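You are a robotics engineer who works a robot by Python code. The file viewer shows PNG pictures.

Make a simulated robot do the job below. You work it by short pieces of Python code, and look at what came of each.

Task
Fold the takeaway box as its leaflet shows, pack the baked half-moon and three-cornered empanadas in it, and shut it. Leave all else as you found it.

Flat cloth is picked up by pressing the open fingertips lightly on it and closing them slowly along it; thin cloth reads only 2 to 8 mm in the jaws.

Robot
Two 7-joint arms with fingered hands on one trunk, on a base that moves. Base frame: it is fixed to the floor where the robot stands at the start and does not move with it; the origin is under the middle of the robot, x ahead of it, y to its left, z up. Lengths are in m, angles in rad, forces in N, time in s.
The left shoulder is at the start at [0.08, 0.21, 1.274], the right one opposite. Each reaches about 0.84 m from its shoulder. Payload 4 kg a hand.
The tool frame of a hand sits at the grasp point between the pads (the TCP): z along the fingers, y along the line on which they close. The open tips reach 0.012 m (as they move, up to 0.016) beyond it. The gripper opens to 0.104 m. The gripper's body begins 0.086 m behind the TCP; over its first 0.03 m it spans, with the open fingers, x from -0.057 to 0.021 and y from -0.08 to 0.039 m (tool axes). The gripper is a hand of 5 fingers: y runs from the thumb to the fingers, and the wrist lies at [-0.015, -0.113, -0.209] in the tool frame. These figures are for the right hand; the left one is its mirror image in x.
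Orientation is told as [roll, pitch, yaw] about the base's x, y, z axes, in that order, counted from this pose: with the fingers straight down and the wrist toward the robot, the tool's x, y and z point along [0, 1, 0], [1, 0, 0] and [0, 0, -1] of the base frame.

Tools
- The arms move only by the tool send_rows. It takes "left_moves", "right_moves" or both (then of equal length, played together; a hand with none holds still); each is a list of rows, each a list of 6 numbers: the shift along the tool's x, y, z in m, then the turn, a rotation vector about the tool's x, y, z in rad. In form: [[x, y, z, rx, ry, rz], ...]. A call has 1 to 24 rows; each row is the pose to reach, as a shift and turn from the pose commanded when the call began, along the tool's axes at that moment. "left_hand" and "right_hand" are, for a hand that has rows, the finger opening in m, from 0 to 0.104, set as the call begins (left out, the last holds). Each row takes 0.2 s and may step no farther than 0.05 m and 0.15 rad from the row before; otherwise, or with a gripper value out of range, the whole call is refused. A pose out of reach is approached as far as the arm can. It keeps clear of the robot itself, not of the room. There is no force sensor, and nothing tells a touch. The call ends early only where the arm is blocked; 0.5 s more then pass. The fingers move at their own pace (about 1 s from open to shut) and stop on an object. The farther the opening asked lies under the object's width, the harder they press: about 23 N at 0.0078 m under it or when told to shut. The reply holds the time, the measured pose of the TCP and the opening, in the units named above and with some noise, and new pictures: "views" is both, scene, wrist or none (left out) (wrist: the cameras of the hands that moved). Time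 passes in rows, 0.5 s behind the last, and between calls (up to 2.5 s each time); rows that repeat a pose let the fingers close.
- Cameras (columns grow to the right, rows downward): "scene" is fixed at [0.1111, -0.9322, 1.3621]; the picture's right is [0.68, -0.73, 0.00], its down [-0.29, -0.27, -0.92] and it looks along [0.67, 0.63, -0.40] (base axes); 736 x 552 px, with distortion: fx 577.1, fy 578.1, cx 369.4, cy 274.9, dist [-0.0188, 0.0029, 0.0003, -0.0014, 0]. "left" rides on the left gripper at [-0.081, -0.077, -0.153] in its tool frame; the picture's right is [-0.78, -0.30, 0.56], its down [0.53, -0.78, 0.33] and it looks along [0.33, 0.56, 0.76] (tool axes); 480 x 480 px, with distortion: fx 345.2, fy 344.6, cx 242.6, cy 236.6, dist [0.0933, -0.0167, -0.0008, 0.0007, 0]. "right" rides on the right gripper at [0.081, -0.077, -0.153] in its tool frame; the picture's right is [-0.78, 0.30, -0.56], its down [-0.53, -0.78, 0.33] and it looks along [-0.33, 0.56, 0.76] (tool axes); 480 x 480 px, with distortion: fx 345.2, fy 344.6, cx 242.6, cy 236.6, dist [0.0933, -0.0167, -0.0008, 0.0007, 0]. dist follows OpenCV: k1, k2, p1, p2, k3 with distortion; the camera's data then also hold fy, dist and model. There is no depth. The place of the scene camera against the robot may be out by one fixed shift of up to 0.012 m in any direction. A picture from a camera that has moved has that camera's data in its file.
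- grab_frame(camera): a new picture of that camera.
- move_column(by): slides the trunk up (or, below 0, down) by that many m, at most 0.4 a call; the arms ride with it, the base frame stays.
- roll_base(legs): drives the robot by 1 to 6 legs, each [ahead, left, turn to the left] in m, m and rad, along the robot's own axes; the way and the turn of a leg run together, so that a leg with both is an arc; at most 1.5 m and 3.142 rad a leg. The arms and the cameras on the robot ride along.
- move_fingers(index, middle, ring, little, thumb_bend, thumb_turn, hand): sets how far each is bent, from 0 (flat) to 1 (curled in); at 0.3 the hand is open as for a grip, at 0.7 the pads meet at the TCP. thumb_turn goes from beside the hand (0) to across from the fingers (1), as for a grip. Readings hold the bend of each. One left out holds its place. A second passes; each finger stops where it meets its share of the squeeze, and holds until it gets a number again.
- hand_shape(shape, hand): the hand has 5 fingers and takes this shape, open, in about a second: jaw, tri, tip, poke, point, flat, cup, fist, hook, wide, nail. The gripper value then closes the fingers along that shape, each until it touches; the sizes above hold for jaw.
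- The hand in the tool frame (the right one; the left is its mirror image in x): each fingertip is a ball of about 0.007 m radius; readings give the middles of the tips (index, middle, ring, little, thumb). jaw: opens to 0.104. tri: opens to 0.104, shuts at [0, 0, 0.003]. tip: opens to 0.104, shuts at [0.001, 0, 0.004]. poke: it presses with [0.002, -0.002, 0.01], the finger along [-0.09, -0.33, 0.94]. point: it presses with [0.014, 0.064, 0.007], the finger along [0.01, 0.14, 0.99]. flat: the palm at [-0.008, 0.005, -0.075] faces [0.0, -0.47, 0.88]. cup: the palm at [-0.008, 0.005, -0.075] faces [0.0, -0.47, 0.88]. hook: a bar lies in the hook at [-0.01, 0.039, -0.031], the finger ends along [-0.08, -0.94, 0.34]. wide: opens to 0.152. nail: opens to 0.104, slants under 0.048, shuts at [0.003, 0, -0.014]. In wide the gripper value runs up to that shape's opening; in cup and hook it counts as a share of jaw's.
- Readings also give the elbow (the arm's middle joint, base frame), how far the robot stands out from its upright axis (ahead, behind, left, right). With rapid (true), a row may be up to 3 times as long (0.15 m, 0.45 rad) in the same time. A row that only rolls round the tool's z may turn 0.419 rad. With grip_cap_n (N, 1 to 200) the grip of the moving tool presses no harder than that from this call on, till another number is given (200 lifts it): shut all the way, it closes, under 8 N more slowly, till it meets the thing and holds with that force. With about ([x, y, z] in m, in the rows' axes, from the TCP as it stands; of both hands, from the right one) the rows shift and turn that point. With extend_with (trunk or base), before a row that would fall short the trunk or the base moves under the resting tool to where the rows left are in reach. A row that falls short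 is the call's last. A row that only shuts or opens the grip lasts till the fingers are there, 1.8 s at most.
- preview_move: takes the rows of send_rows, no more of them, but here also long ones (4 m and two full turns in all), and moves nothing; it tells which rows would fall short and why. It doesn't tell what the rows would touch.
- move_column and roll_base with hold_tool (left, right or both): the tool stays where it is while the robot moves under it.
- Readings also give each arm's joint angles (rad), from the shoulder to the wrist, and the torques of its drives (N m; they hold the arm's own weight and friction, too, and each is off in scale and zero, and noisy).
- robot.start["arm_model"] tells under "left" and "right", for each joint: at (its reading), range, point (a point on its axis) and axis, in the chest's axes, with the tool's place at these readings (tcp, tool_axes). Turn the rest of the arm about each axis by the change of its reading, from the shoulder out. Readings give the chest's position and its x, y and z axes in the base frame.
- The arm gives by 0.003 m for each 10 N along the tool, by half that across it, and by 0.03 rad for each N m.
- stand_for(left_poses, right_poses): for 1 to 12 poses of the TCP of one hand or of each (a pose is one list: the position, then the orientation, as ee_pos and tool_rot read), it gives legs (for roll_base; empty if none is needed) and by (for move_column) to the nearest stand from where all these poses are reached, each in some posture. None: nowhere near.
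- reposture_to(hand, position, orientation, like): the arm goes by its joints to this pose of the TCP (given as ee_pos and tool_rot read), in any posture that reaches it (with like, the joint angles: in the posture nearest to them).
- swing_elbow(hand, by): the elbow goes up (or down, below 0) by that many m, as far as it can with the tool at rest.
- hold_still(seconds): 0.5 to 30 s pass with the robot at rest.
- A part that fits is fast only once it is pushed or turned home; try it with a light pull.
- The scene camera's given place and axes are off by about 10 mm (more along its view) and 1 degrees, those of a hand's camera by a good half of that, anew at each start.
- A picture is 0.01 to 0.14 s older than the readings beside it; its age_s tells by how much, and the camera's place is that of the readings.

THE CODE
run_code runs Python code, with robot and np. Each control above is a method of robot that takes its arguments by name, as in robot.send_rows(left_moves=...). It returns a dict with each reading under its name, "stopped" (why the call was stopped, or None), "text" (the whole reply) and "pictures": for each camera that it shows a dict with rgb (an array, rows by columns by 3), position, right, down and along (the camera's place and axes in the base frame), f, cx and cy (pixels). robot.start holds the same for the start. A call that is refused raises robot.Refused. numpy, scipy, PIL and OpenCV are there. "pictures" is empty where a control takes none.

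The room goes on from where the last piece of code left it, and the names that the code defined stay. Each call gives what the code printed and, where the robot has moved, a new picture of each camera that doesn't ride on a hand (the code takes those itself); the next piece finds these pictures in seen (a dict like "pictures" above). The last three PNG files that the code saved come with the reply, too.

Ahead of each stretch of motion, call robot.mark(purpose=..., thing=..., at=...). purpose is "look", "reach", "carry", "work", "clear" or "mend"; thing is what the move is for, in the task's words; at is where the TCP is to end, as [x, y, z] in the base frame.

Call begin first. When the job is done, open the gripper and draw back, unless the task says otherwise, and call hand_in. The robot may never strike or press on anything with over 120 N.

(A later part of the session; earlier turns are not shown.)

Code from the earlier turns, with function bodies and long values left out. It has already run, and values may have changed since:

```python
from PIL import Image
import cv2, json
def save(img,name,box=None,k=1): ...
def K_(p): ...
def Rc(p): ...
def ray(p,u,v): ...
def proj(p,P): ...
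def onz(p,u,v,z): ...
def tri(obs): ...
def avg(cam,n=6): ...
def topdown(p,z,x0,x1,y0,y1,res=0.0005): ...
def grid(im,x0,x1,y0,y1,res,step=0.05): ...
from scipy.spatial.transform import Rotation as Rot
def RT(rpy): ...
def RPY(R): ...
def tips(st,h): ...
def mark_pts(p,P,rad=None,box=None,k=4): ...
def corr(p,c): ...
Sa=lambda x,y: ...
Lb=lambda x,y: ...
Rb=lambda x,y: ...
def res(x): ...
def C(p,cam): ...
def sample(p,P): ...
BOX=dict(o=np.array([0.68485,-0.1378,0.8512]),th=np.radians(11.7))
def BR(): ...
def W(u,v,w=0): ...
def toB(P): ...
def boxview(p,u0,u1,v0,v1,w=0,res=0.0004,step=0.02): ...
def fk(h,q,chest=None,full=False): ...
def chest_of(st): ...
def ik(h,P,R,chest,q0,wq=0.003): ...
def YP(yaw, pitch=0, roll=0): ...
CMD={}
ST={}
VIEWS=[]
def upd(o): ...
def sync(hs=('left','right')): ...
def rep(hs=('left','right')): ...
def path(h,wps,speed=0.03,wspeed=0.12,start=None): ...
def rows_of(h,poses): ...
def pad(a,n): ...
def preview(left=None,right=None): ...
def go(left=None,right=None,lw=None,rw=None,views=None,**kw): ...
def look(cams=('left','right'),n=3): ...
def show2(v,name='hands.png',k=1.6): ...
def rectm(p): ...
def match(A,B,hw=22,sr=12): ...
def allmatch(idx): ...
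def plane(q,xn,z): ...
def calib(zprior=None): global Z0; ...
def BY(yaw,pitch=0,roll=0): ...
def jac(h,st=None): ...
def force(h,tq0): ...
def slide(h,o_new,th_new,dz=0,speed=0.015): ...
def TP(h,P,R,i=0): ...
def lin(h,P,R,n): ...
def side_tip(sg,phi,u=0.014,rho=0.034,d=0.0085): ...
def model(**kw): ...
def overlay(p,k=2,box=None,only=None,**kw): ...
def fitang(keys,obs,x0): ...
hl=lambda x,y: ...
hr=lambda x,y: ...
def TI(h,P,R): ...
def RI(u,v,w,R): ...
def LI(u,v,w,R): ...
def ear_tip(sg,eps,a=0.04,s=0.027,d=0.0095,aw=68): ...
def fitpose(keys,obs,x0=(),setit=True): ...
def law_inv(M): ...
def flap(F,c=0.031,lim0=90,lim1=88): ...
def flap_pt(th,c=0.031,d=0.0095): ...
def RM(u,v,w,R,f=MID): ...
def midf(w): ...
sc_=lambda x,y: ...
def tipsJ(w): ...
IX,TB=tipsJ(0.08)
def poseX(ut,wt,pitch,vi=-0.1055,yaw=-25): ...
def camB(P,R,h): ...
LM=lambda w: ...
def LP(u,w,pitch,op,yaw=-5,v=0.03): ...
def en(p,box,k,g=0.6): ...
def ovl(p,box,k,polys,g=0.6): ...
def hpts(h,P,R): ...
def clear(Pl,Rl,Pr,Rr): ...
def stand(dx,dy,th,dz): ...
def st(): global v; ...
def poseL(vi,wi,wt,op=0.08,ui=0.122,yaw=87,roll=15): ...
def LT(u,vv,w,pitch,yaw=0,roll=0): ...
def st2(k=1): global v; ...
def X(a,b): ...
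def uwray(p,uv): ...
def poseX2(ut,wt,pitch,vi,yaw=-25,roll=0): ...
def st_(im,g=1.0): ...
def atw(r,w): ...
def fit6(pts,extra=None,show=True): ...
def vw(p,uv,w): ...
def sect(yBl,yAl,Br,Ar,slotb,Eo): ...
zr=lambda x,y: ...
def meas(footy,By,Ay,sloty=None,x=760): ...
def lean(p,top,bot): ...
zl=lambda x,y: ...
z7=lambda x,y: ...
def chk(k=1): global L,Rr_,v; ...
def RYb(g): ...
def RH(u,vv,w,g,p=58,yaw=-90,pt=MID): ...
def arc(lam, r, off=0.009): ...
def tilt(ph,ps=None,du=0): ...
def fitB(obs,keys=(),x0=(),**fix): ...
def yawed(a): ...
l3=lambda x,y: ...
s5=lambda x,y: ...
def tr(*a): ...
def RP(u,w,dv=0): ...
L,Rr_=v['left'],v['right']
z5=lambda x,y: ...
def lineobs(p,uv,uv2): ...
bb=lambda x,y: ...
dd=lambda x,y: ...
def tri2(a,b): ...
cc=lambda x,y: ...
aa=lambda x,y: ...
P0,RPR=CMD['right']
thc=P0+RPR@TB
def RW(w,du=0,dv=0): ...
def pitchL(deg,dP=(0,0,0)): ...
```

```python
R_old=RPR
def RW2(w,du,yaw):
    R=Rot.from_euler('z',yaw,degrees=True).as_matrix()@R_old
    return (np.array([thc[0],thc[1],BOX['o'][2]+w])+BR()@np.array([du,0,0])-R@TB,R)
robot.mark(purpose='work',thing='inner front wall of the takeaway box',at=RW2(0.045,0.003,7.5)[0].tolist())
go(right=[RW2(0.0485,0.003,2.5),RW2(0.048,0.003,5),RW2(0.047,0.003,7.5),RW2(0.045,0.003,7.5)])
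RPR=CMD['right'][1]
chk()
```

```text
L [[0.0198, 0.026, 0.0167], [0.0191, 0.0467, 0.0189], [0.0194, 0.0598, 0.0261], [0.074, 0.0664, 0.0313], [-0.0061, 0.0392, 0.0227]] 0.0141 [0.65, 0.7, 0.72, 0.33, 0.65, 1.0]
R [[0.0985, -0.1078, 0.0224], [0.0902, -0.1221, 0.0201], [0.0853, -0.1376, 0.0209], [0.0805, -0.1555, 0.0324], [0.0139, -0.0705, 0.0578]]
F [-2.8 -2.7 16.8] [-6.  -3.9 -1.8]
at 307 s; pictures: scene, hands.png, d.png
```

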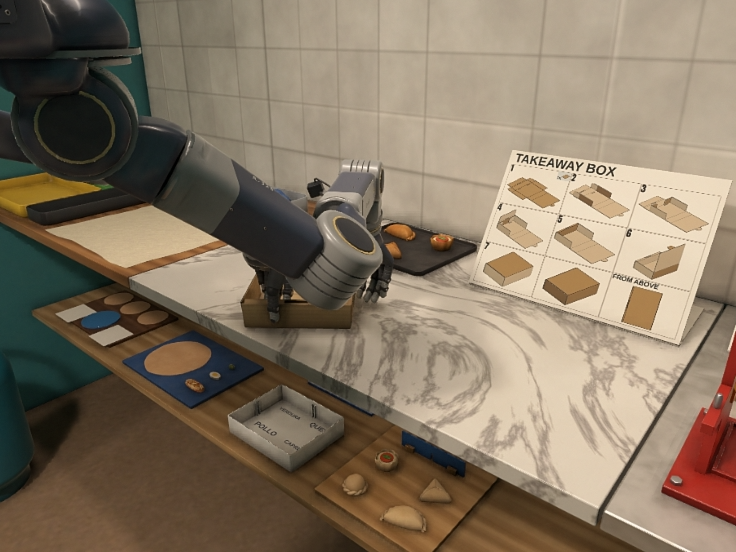

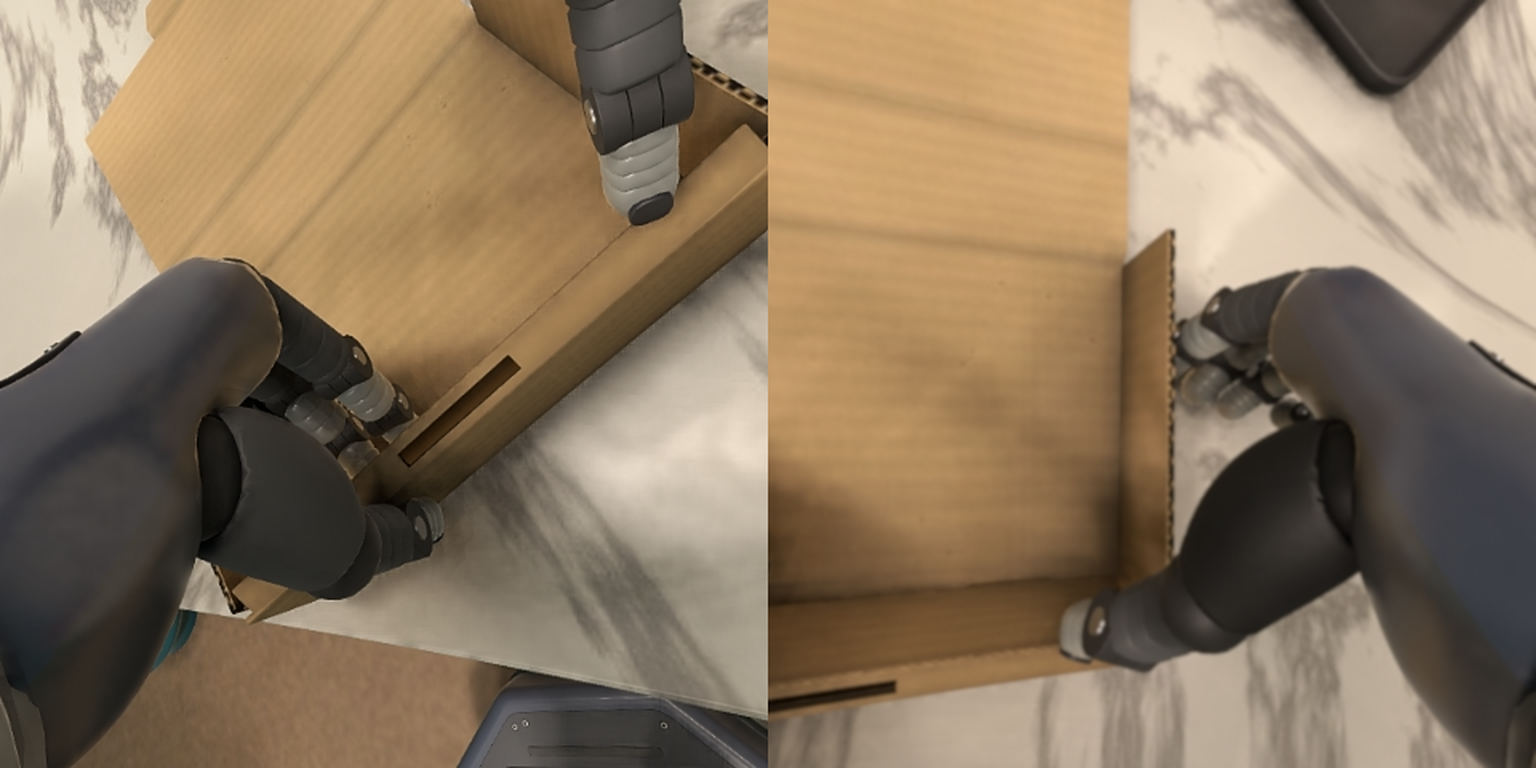

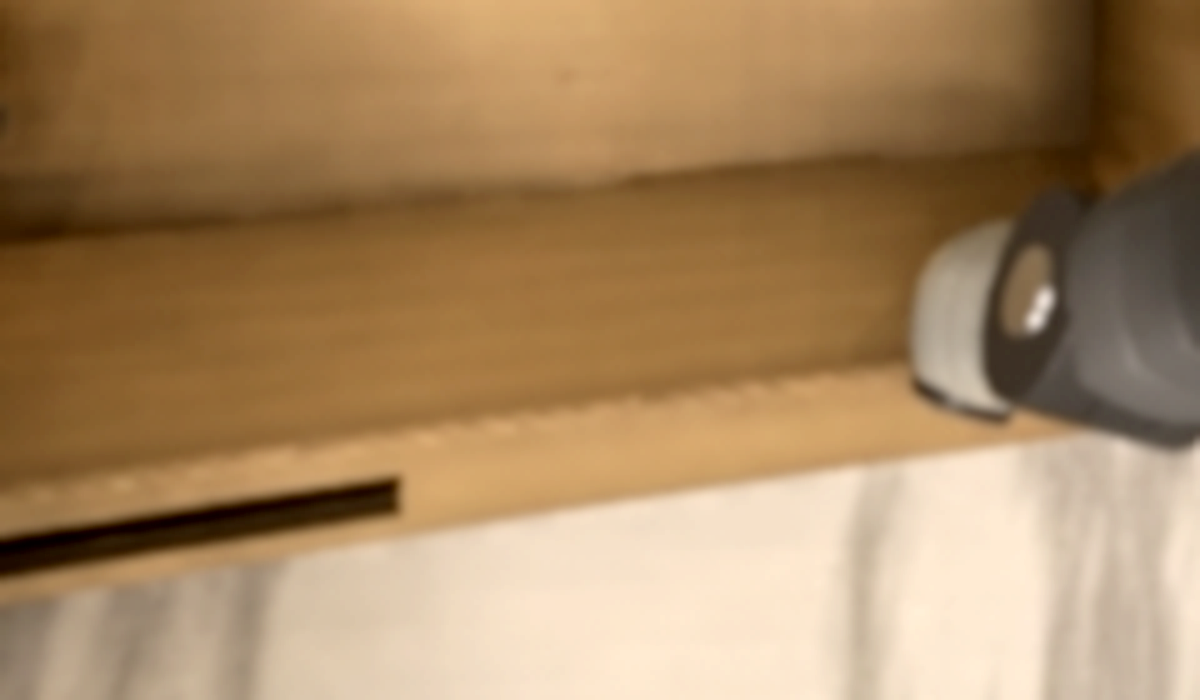

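```python
go(right=[RW2(0.044,0.003,8.6),RW2(0.043,0.003,9.7)])
RPR=CMD['right'][1]
chk()
```

```text
L [[0.0198, 0.0261, 0.0167], [0.0191, 0.0469, 0.0189], [0.0194, 0.0599, 0.0261], [0.074, 0.0666, 0.0313], [-0.0061, 0.0393, 0.0227]] 0.014 [0.65, 0.7, 0.72, 0.33, 0.65, 1.0]
R [[0.0999, -0.1049, 0.0211], [0.0921, -0.1195, 0.0189], [0.0876, -0.1351, 0.0197], [0.0836, -0.1532, 0.0313], [0.0144, -0.0703, 0.0571]]
F [-4.7 -4.  20.8] [-5.8 -3.8 -2.3]
at 308 s; pictures: scene, hands.png, d.png
```

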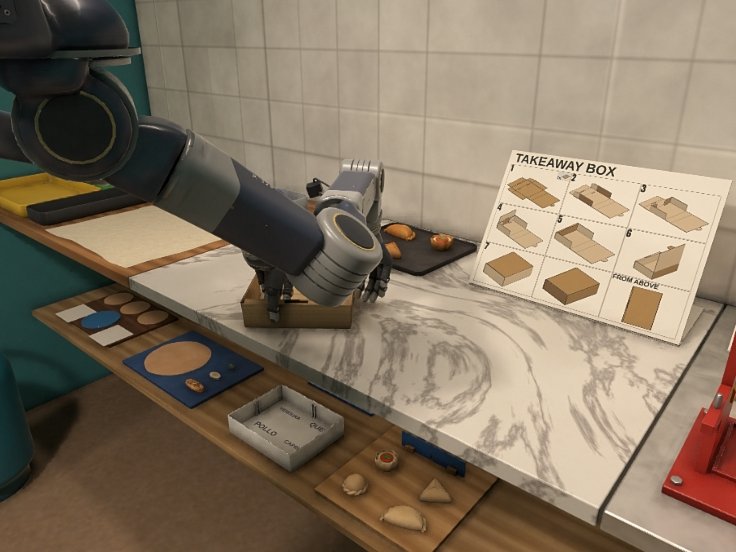

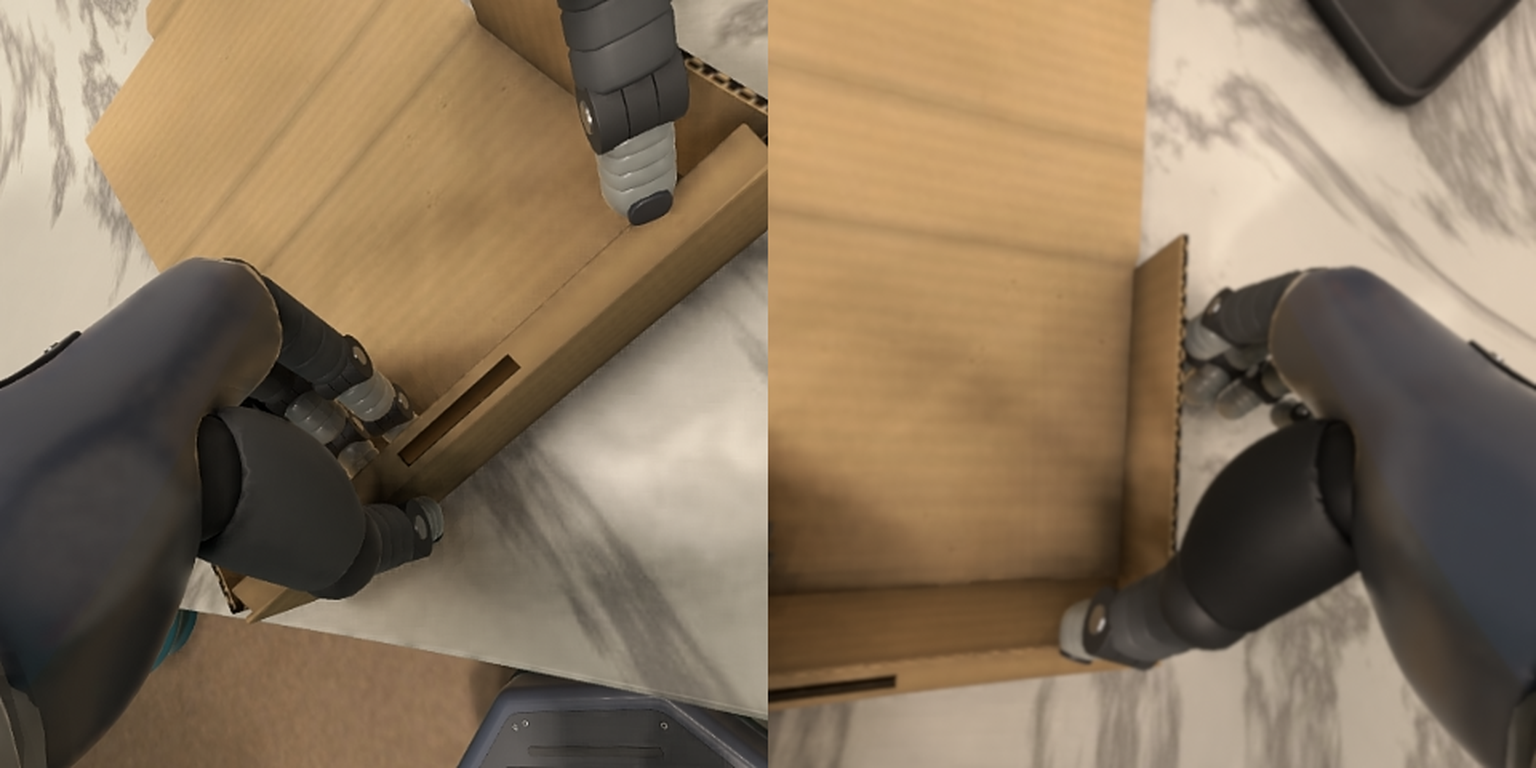

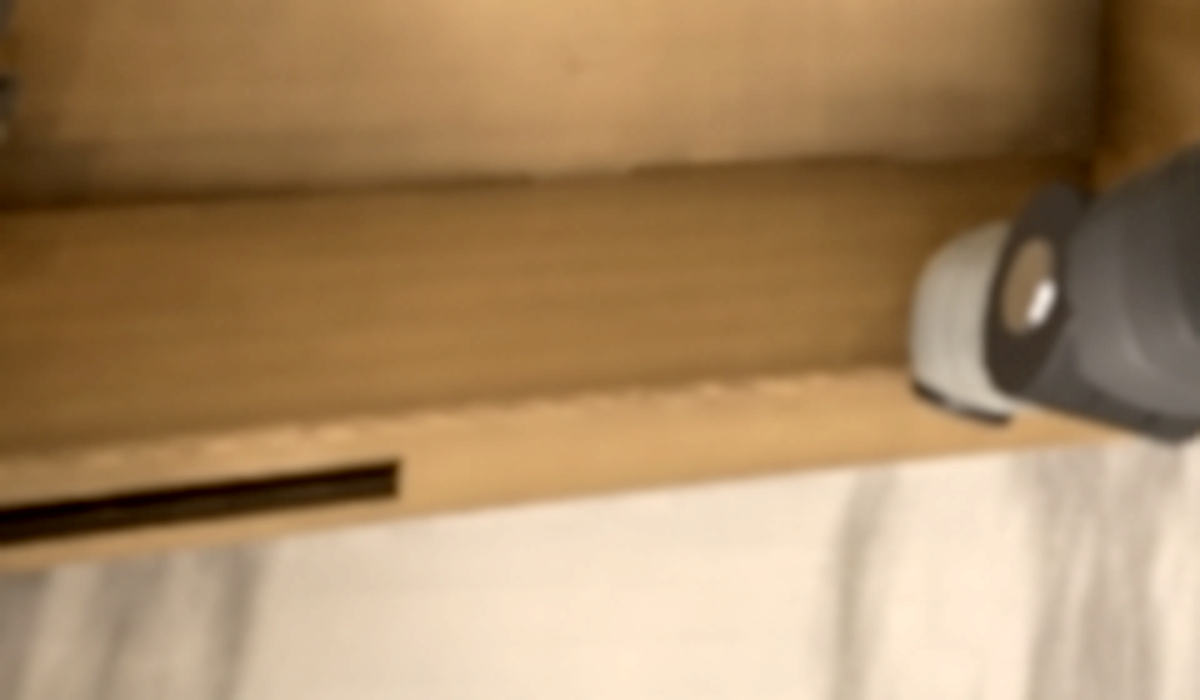

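```python
fitpose(['aL','aR'],[(L,'lid',3,hl(86,146)),(L,'base',2,hl(479,24)),(L,'wallL',1,hl(232,614)),(Rr_,'base',2,hr(1135,268)),(Rr_,'wallR',2,hr(1185,235))],x0=(85,85),setit=False)
L_prev=L
go(right=[RW2(0.043,0.003,10.7),RW2(0.043,0.003,11.7)])
RPR=CMD['right'][1]
chk()
save(np.hstack([st_(en(p,(380,0,480,140),5,0.7)) for p in (L_prev,L)]),'a.png')
```

```text
o [ 0.7119 -0.1768  0.8519] th 41.0 {'aL': np.float64(84.0), 'aR': np.float64(83.8)} [ 0.7 -2.1 -1.  -1.   1.1  1.1 -1.7 -0.1  0.  -0.1]
L [[0.0198, 0.0261, 0.0167], [0.0191, 0.0469, 0.0189], [0.0194, 0.0599, 0.0261], [0.074, 0.0666, 0.0313], [-0.0061, 0.0393, 0.0227]] 0.014 [0.65, 0.7, 0.72, 0.33, 0.65, 1.0]
R [[0.1013, -0.1038, 0.0205], [0.0927, -0.118, 0.0191], [0.0886, -0.1338, 0.0199], [0.085, -0.152, 0.0314], [0.0156, -0.0701, 0.0569]]
F [-5.6 -5.2 21.8] [-5.9 -3.6 -1.7]
at 309 s; pictures: scene, hands.png, d.png, a.png
```

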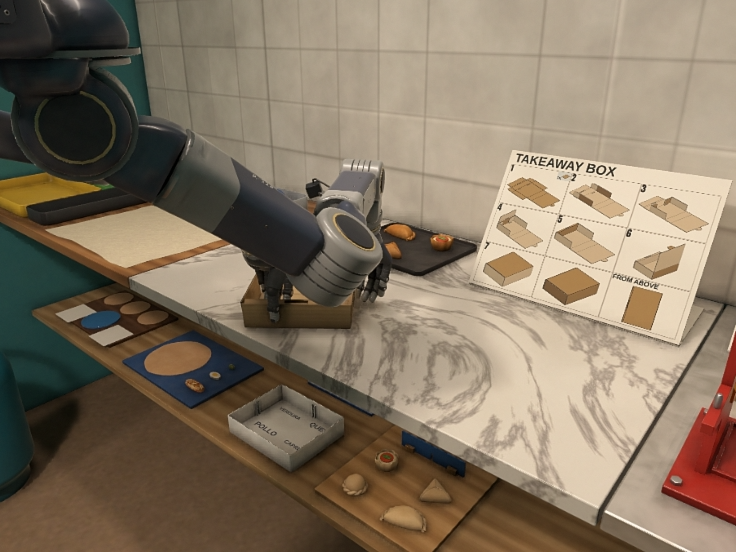

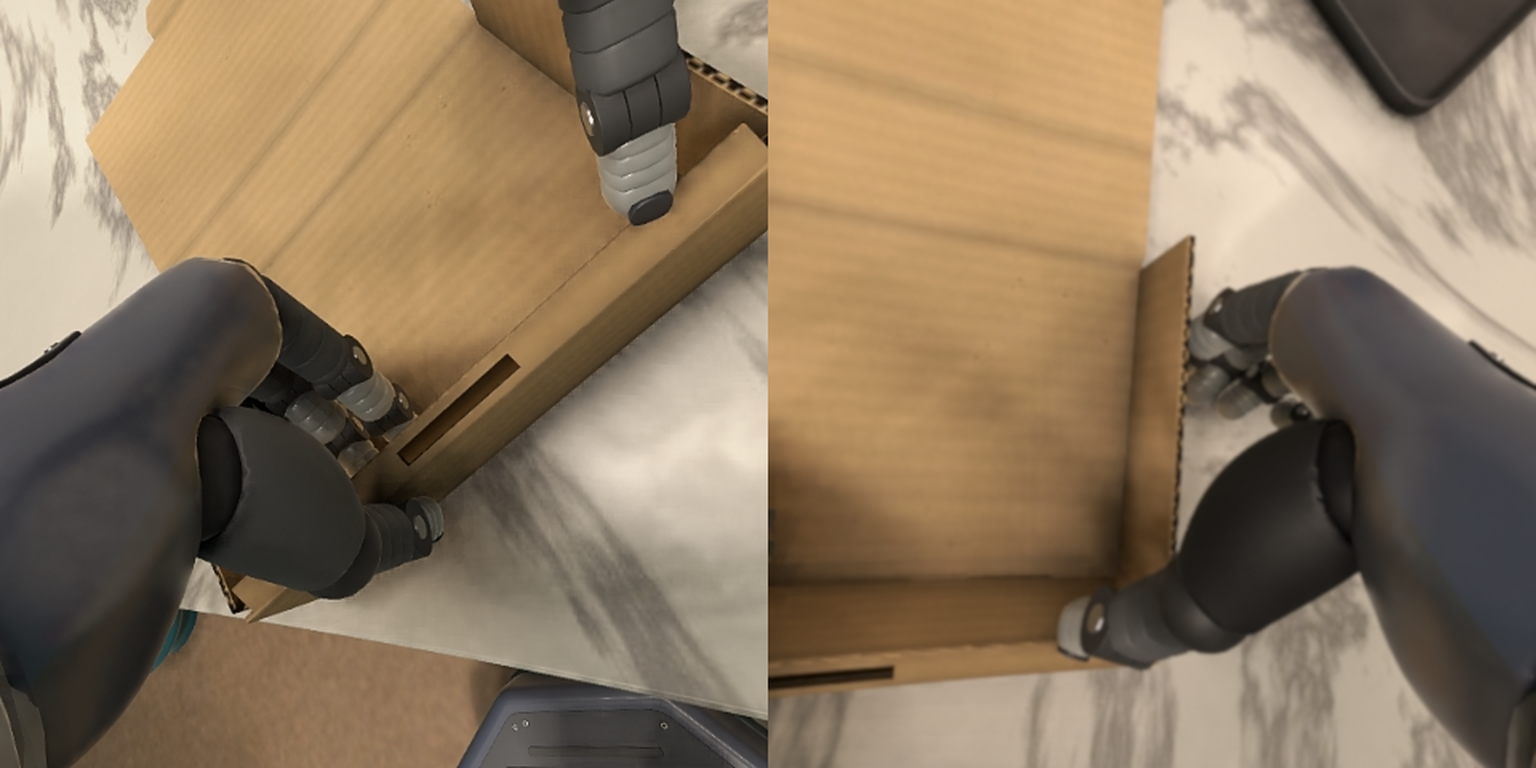

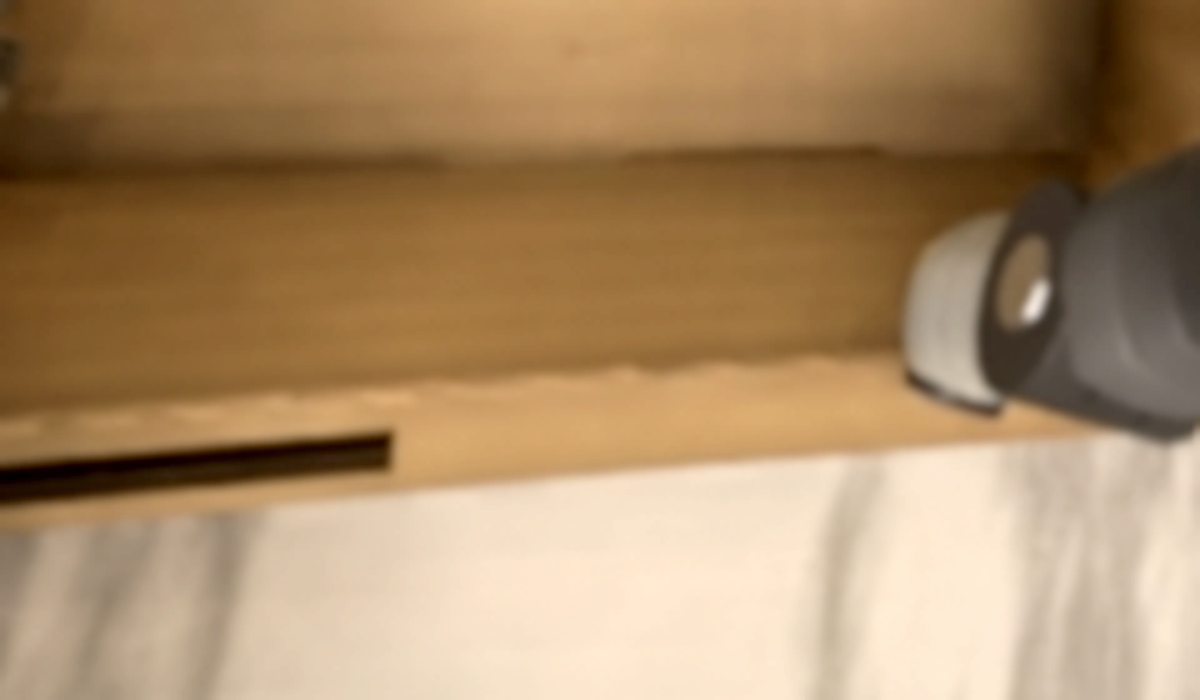

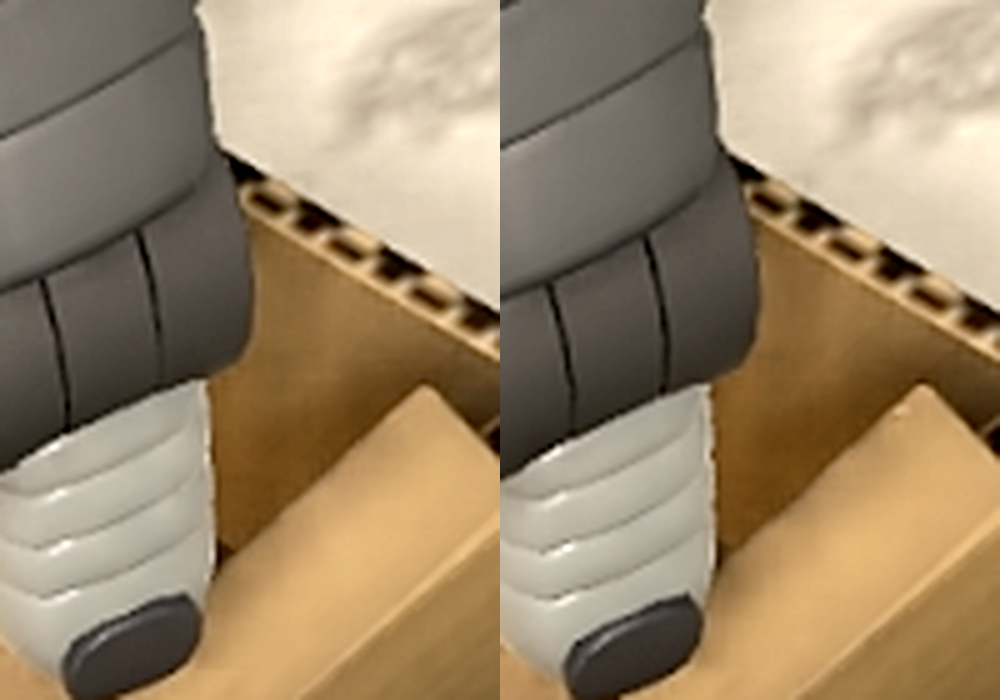

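```python
L_prev=L
robot.mark(purpose='work',thing='inner front wall of the takeaway box',at=RW2(0.036,0.003,11.7)[0].tolist())
go(right=[RW2(0.041,0.003,11.5),RW2(0.0385,0.003,11.3),RW2(0.036,0.003,11.0)])
RPR=CMD['right'][1]
chk()
save(np.hstack([st_(en(p,(380,0,480,140),5,0.7)) for p in (L_prev,L)]),'a.png')
```

```text
L [[0.0192, 0.0261, 0.0174], [0.0184, 0.0469, 0.0196], [0.0188, 0.06, 0.0268], [0.0734, 0.0666, 0.032], [-0.0068, 0.0394, 0.0234]] 0.0137 [0.65, 0.7, 0.72, 0.33, 0.65, 1.0]
R [[0.1004, -0.1048, 0.0187], [0.0932, -0.1205, 0.0157], [0.089, -0.1362, 0.0165], [0.0853, -0.1544, 0.028], [0.0137, -0.0709, 0.0561]]
F [-3.2 -4.7 29.4] [-5.8 -4.6 -2.7]
at 310 s; pictures: scene, hands.png, d.png, a.png
```

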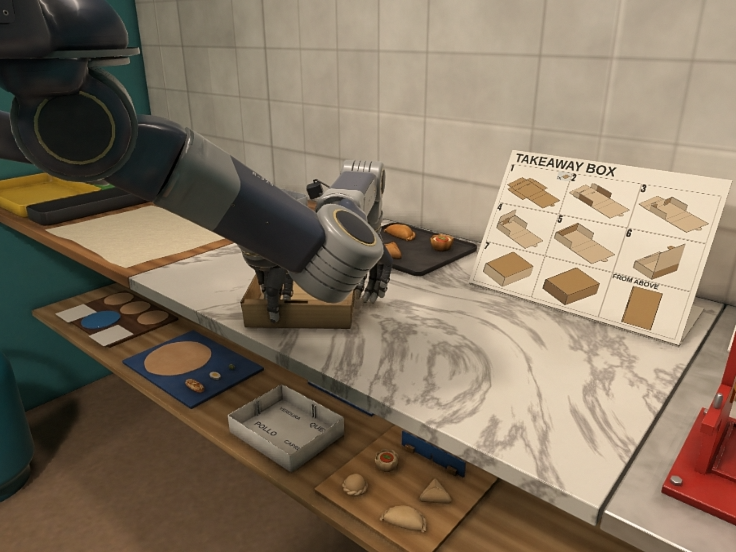

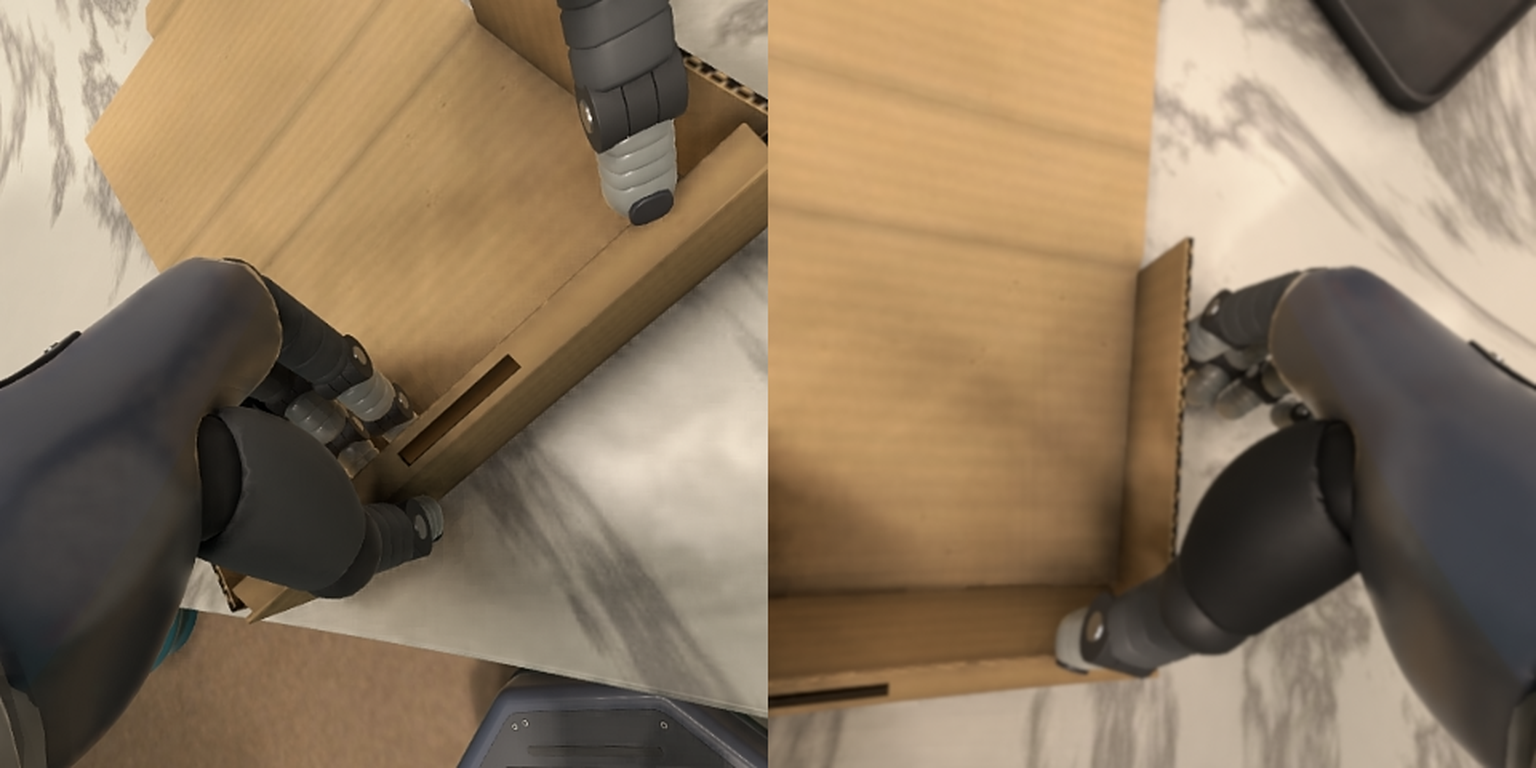

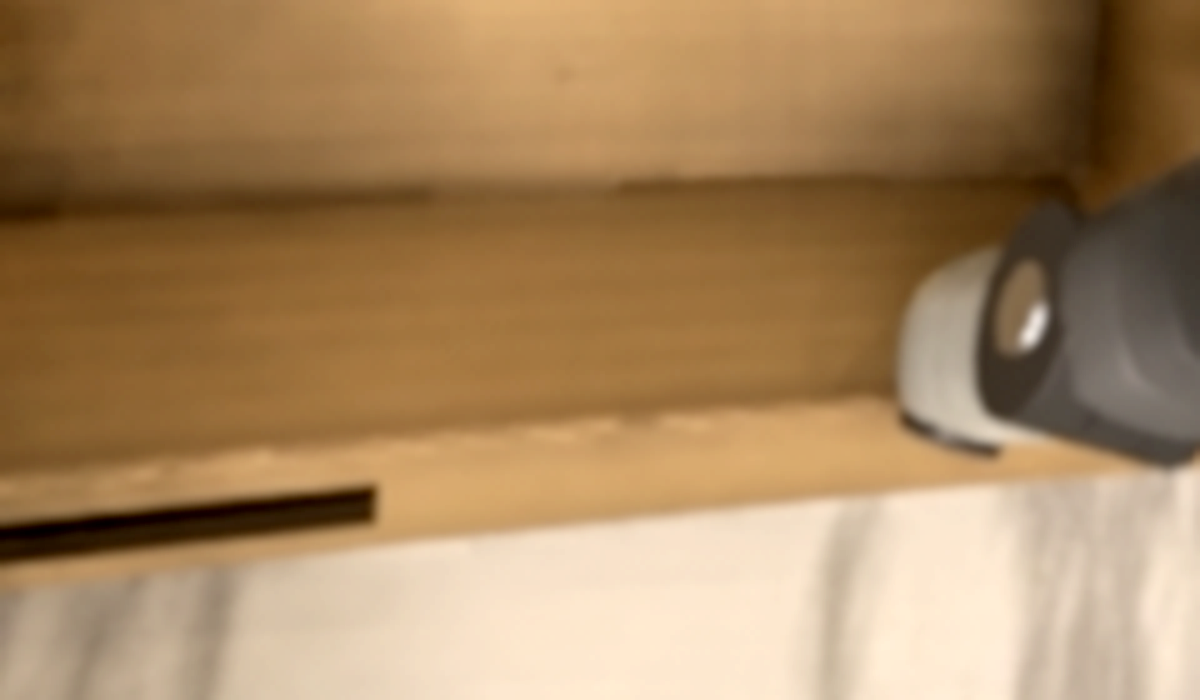

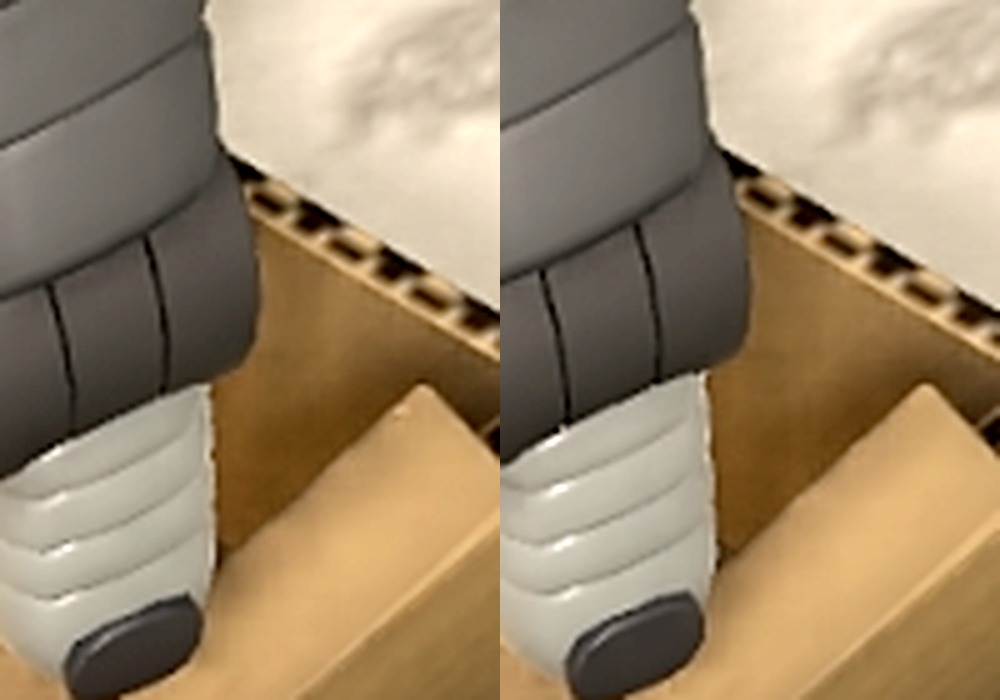

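```python
RV=[(i,p) for i,p in enumerate(VIEWS) if p['cam']=='right'];print(len(VIEWS),len(RV),RV[-1][1].keys())
sel=RV[-64:-10]
tiles=[]
for i,p in sel:
    im=np.array(Image.fromarray(p['rgb']).crop((0,320,240,480)))
    cv2.putText(im,str(i),(5,15),0,0.5,(0,0,255),1);tiles.append(im)
save(np.vstack([np.hstack(tiles[j*6:j*6+6]) for j in range(9)]),'a.png')
```

```text
375 177 dict_keys(['position', 'right', 'down', 'along', 'f', 'cx', 'cy', 'fy', 'dist', 'model', 'age_s', 'rgb', 'cam'])
at 310 s; pictures: a.png
```

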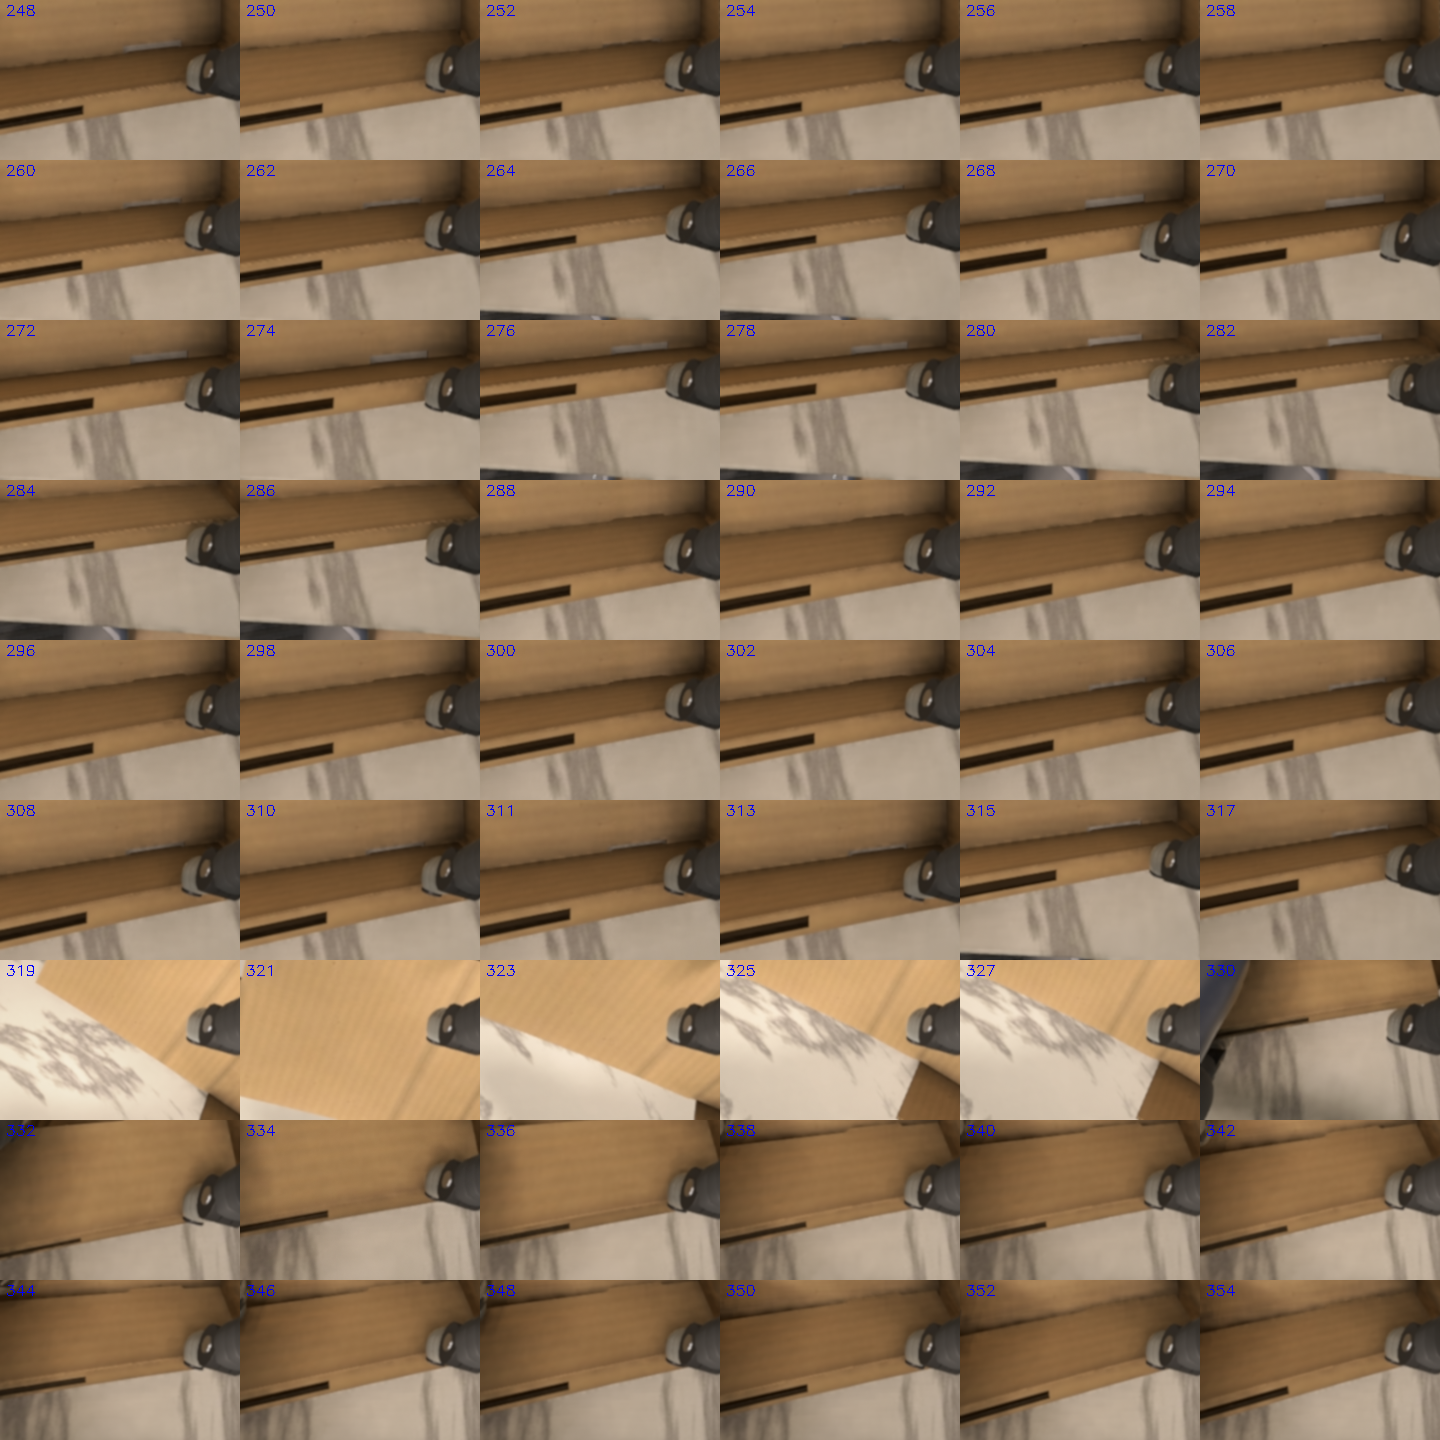

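```python
ids=[250,258,288,294,300,304,313,317]
print([VIEWS[i-1]['cam'] for i in ids])
t=[st_(en(VIEWS[i],(0,330,240,460),3,0.7)) for i in (258,288,294,300,304,313,317)]+[st_(en(Rr_,(0,330,240,460),3,0.7))]
save(np.vstack([np.hstack(t[j*2:j*2+2]) for j in range(4)]),'a.png')
t=[VIEWS[i-1]['rgb'] for i in (288,294,300,304,313)]+[L['rgb']]
save(np.vstack([np.hstack(t[j*3:j*3+3]) for j in range(2)]),'b.png',k=1.2)
```

```text
['left', 'left', 'left', 'left', 'left', 'left', 'left', 'left']
at 310 s; pictures: a.png, b.png
```

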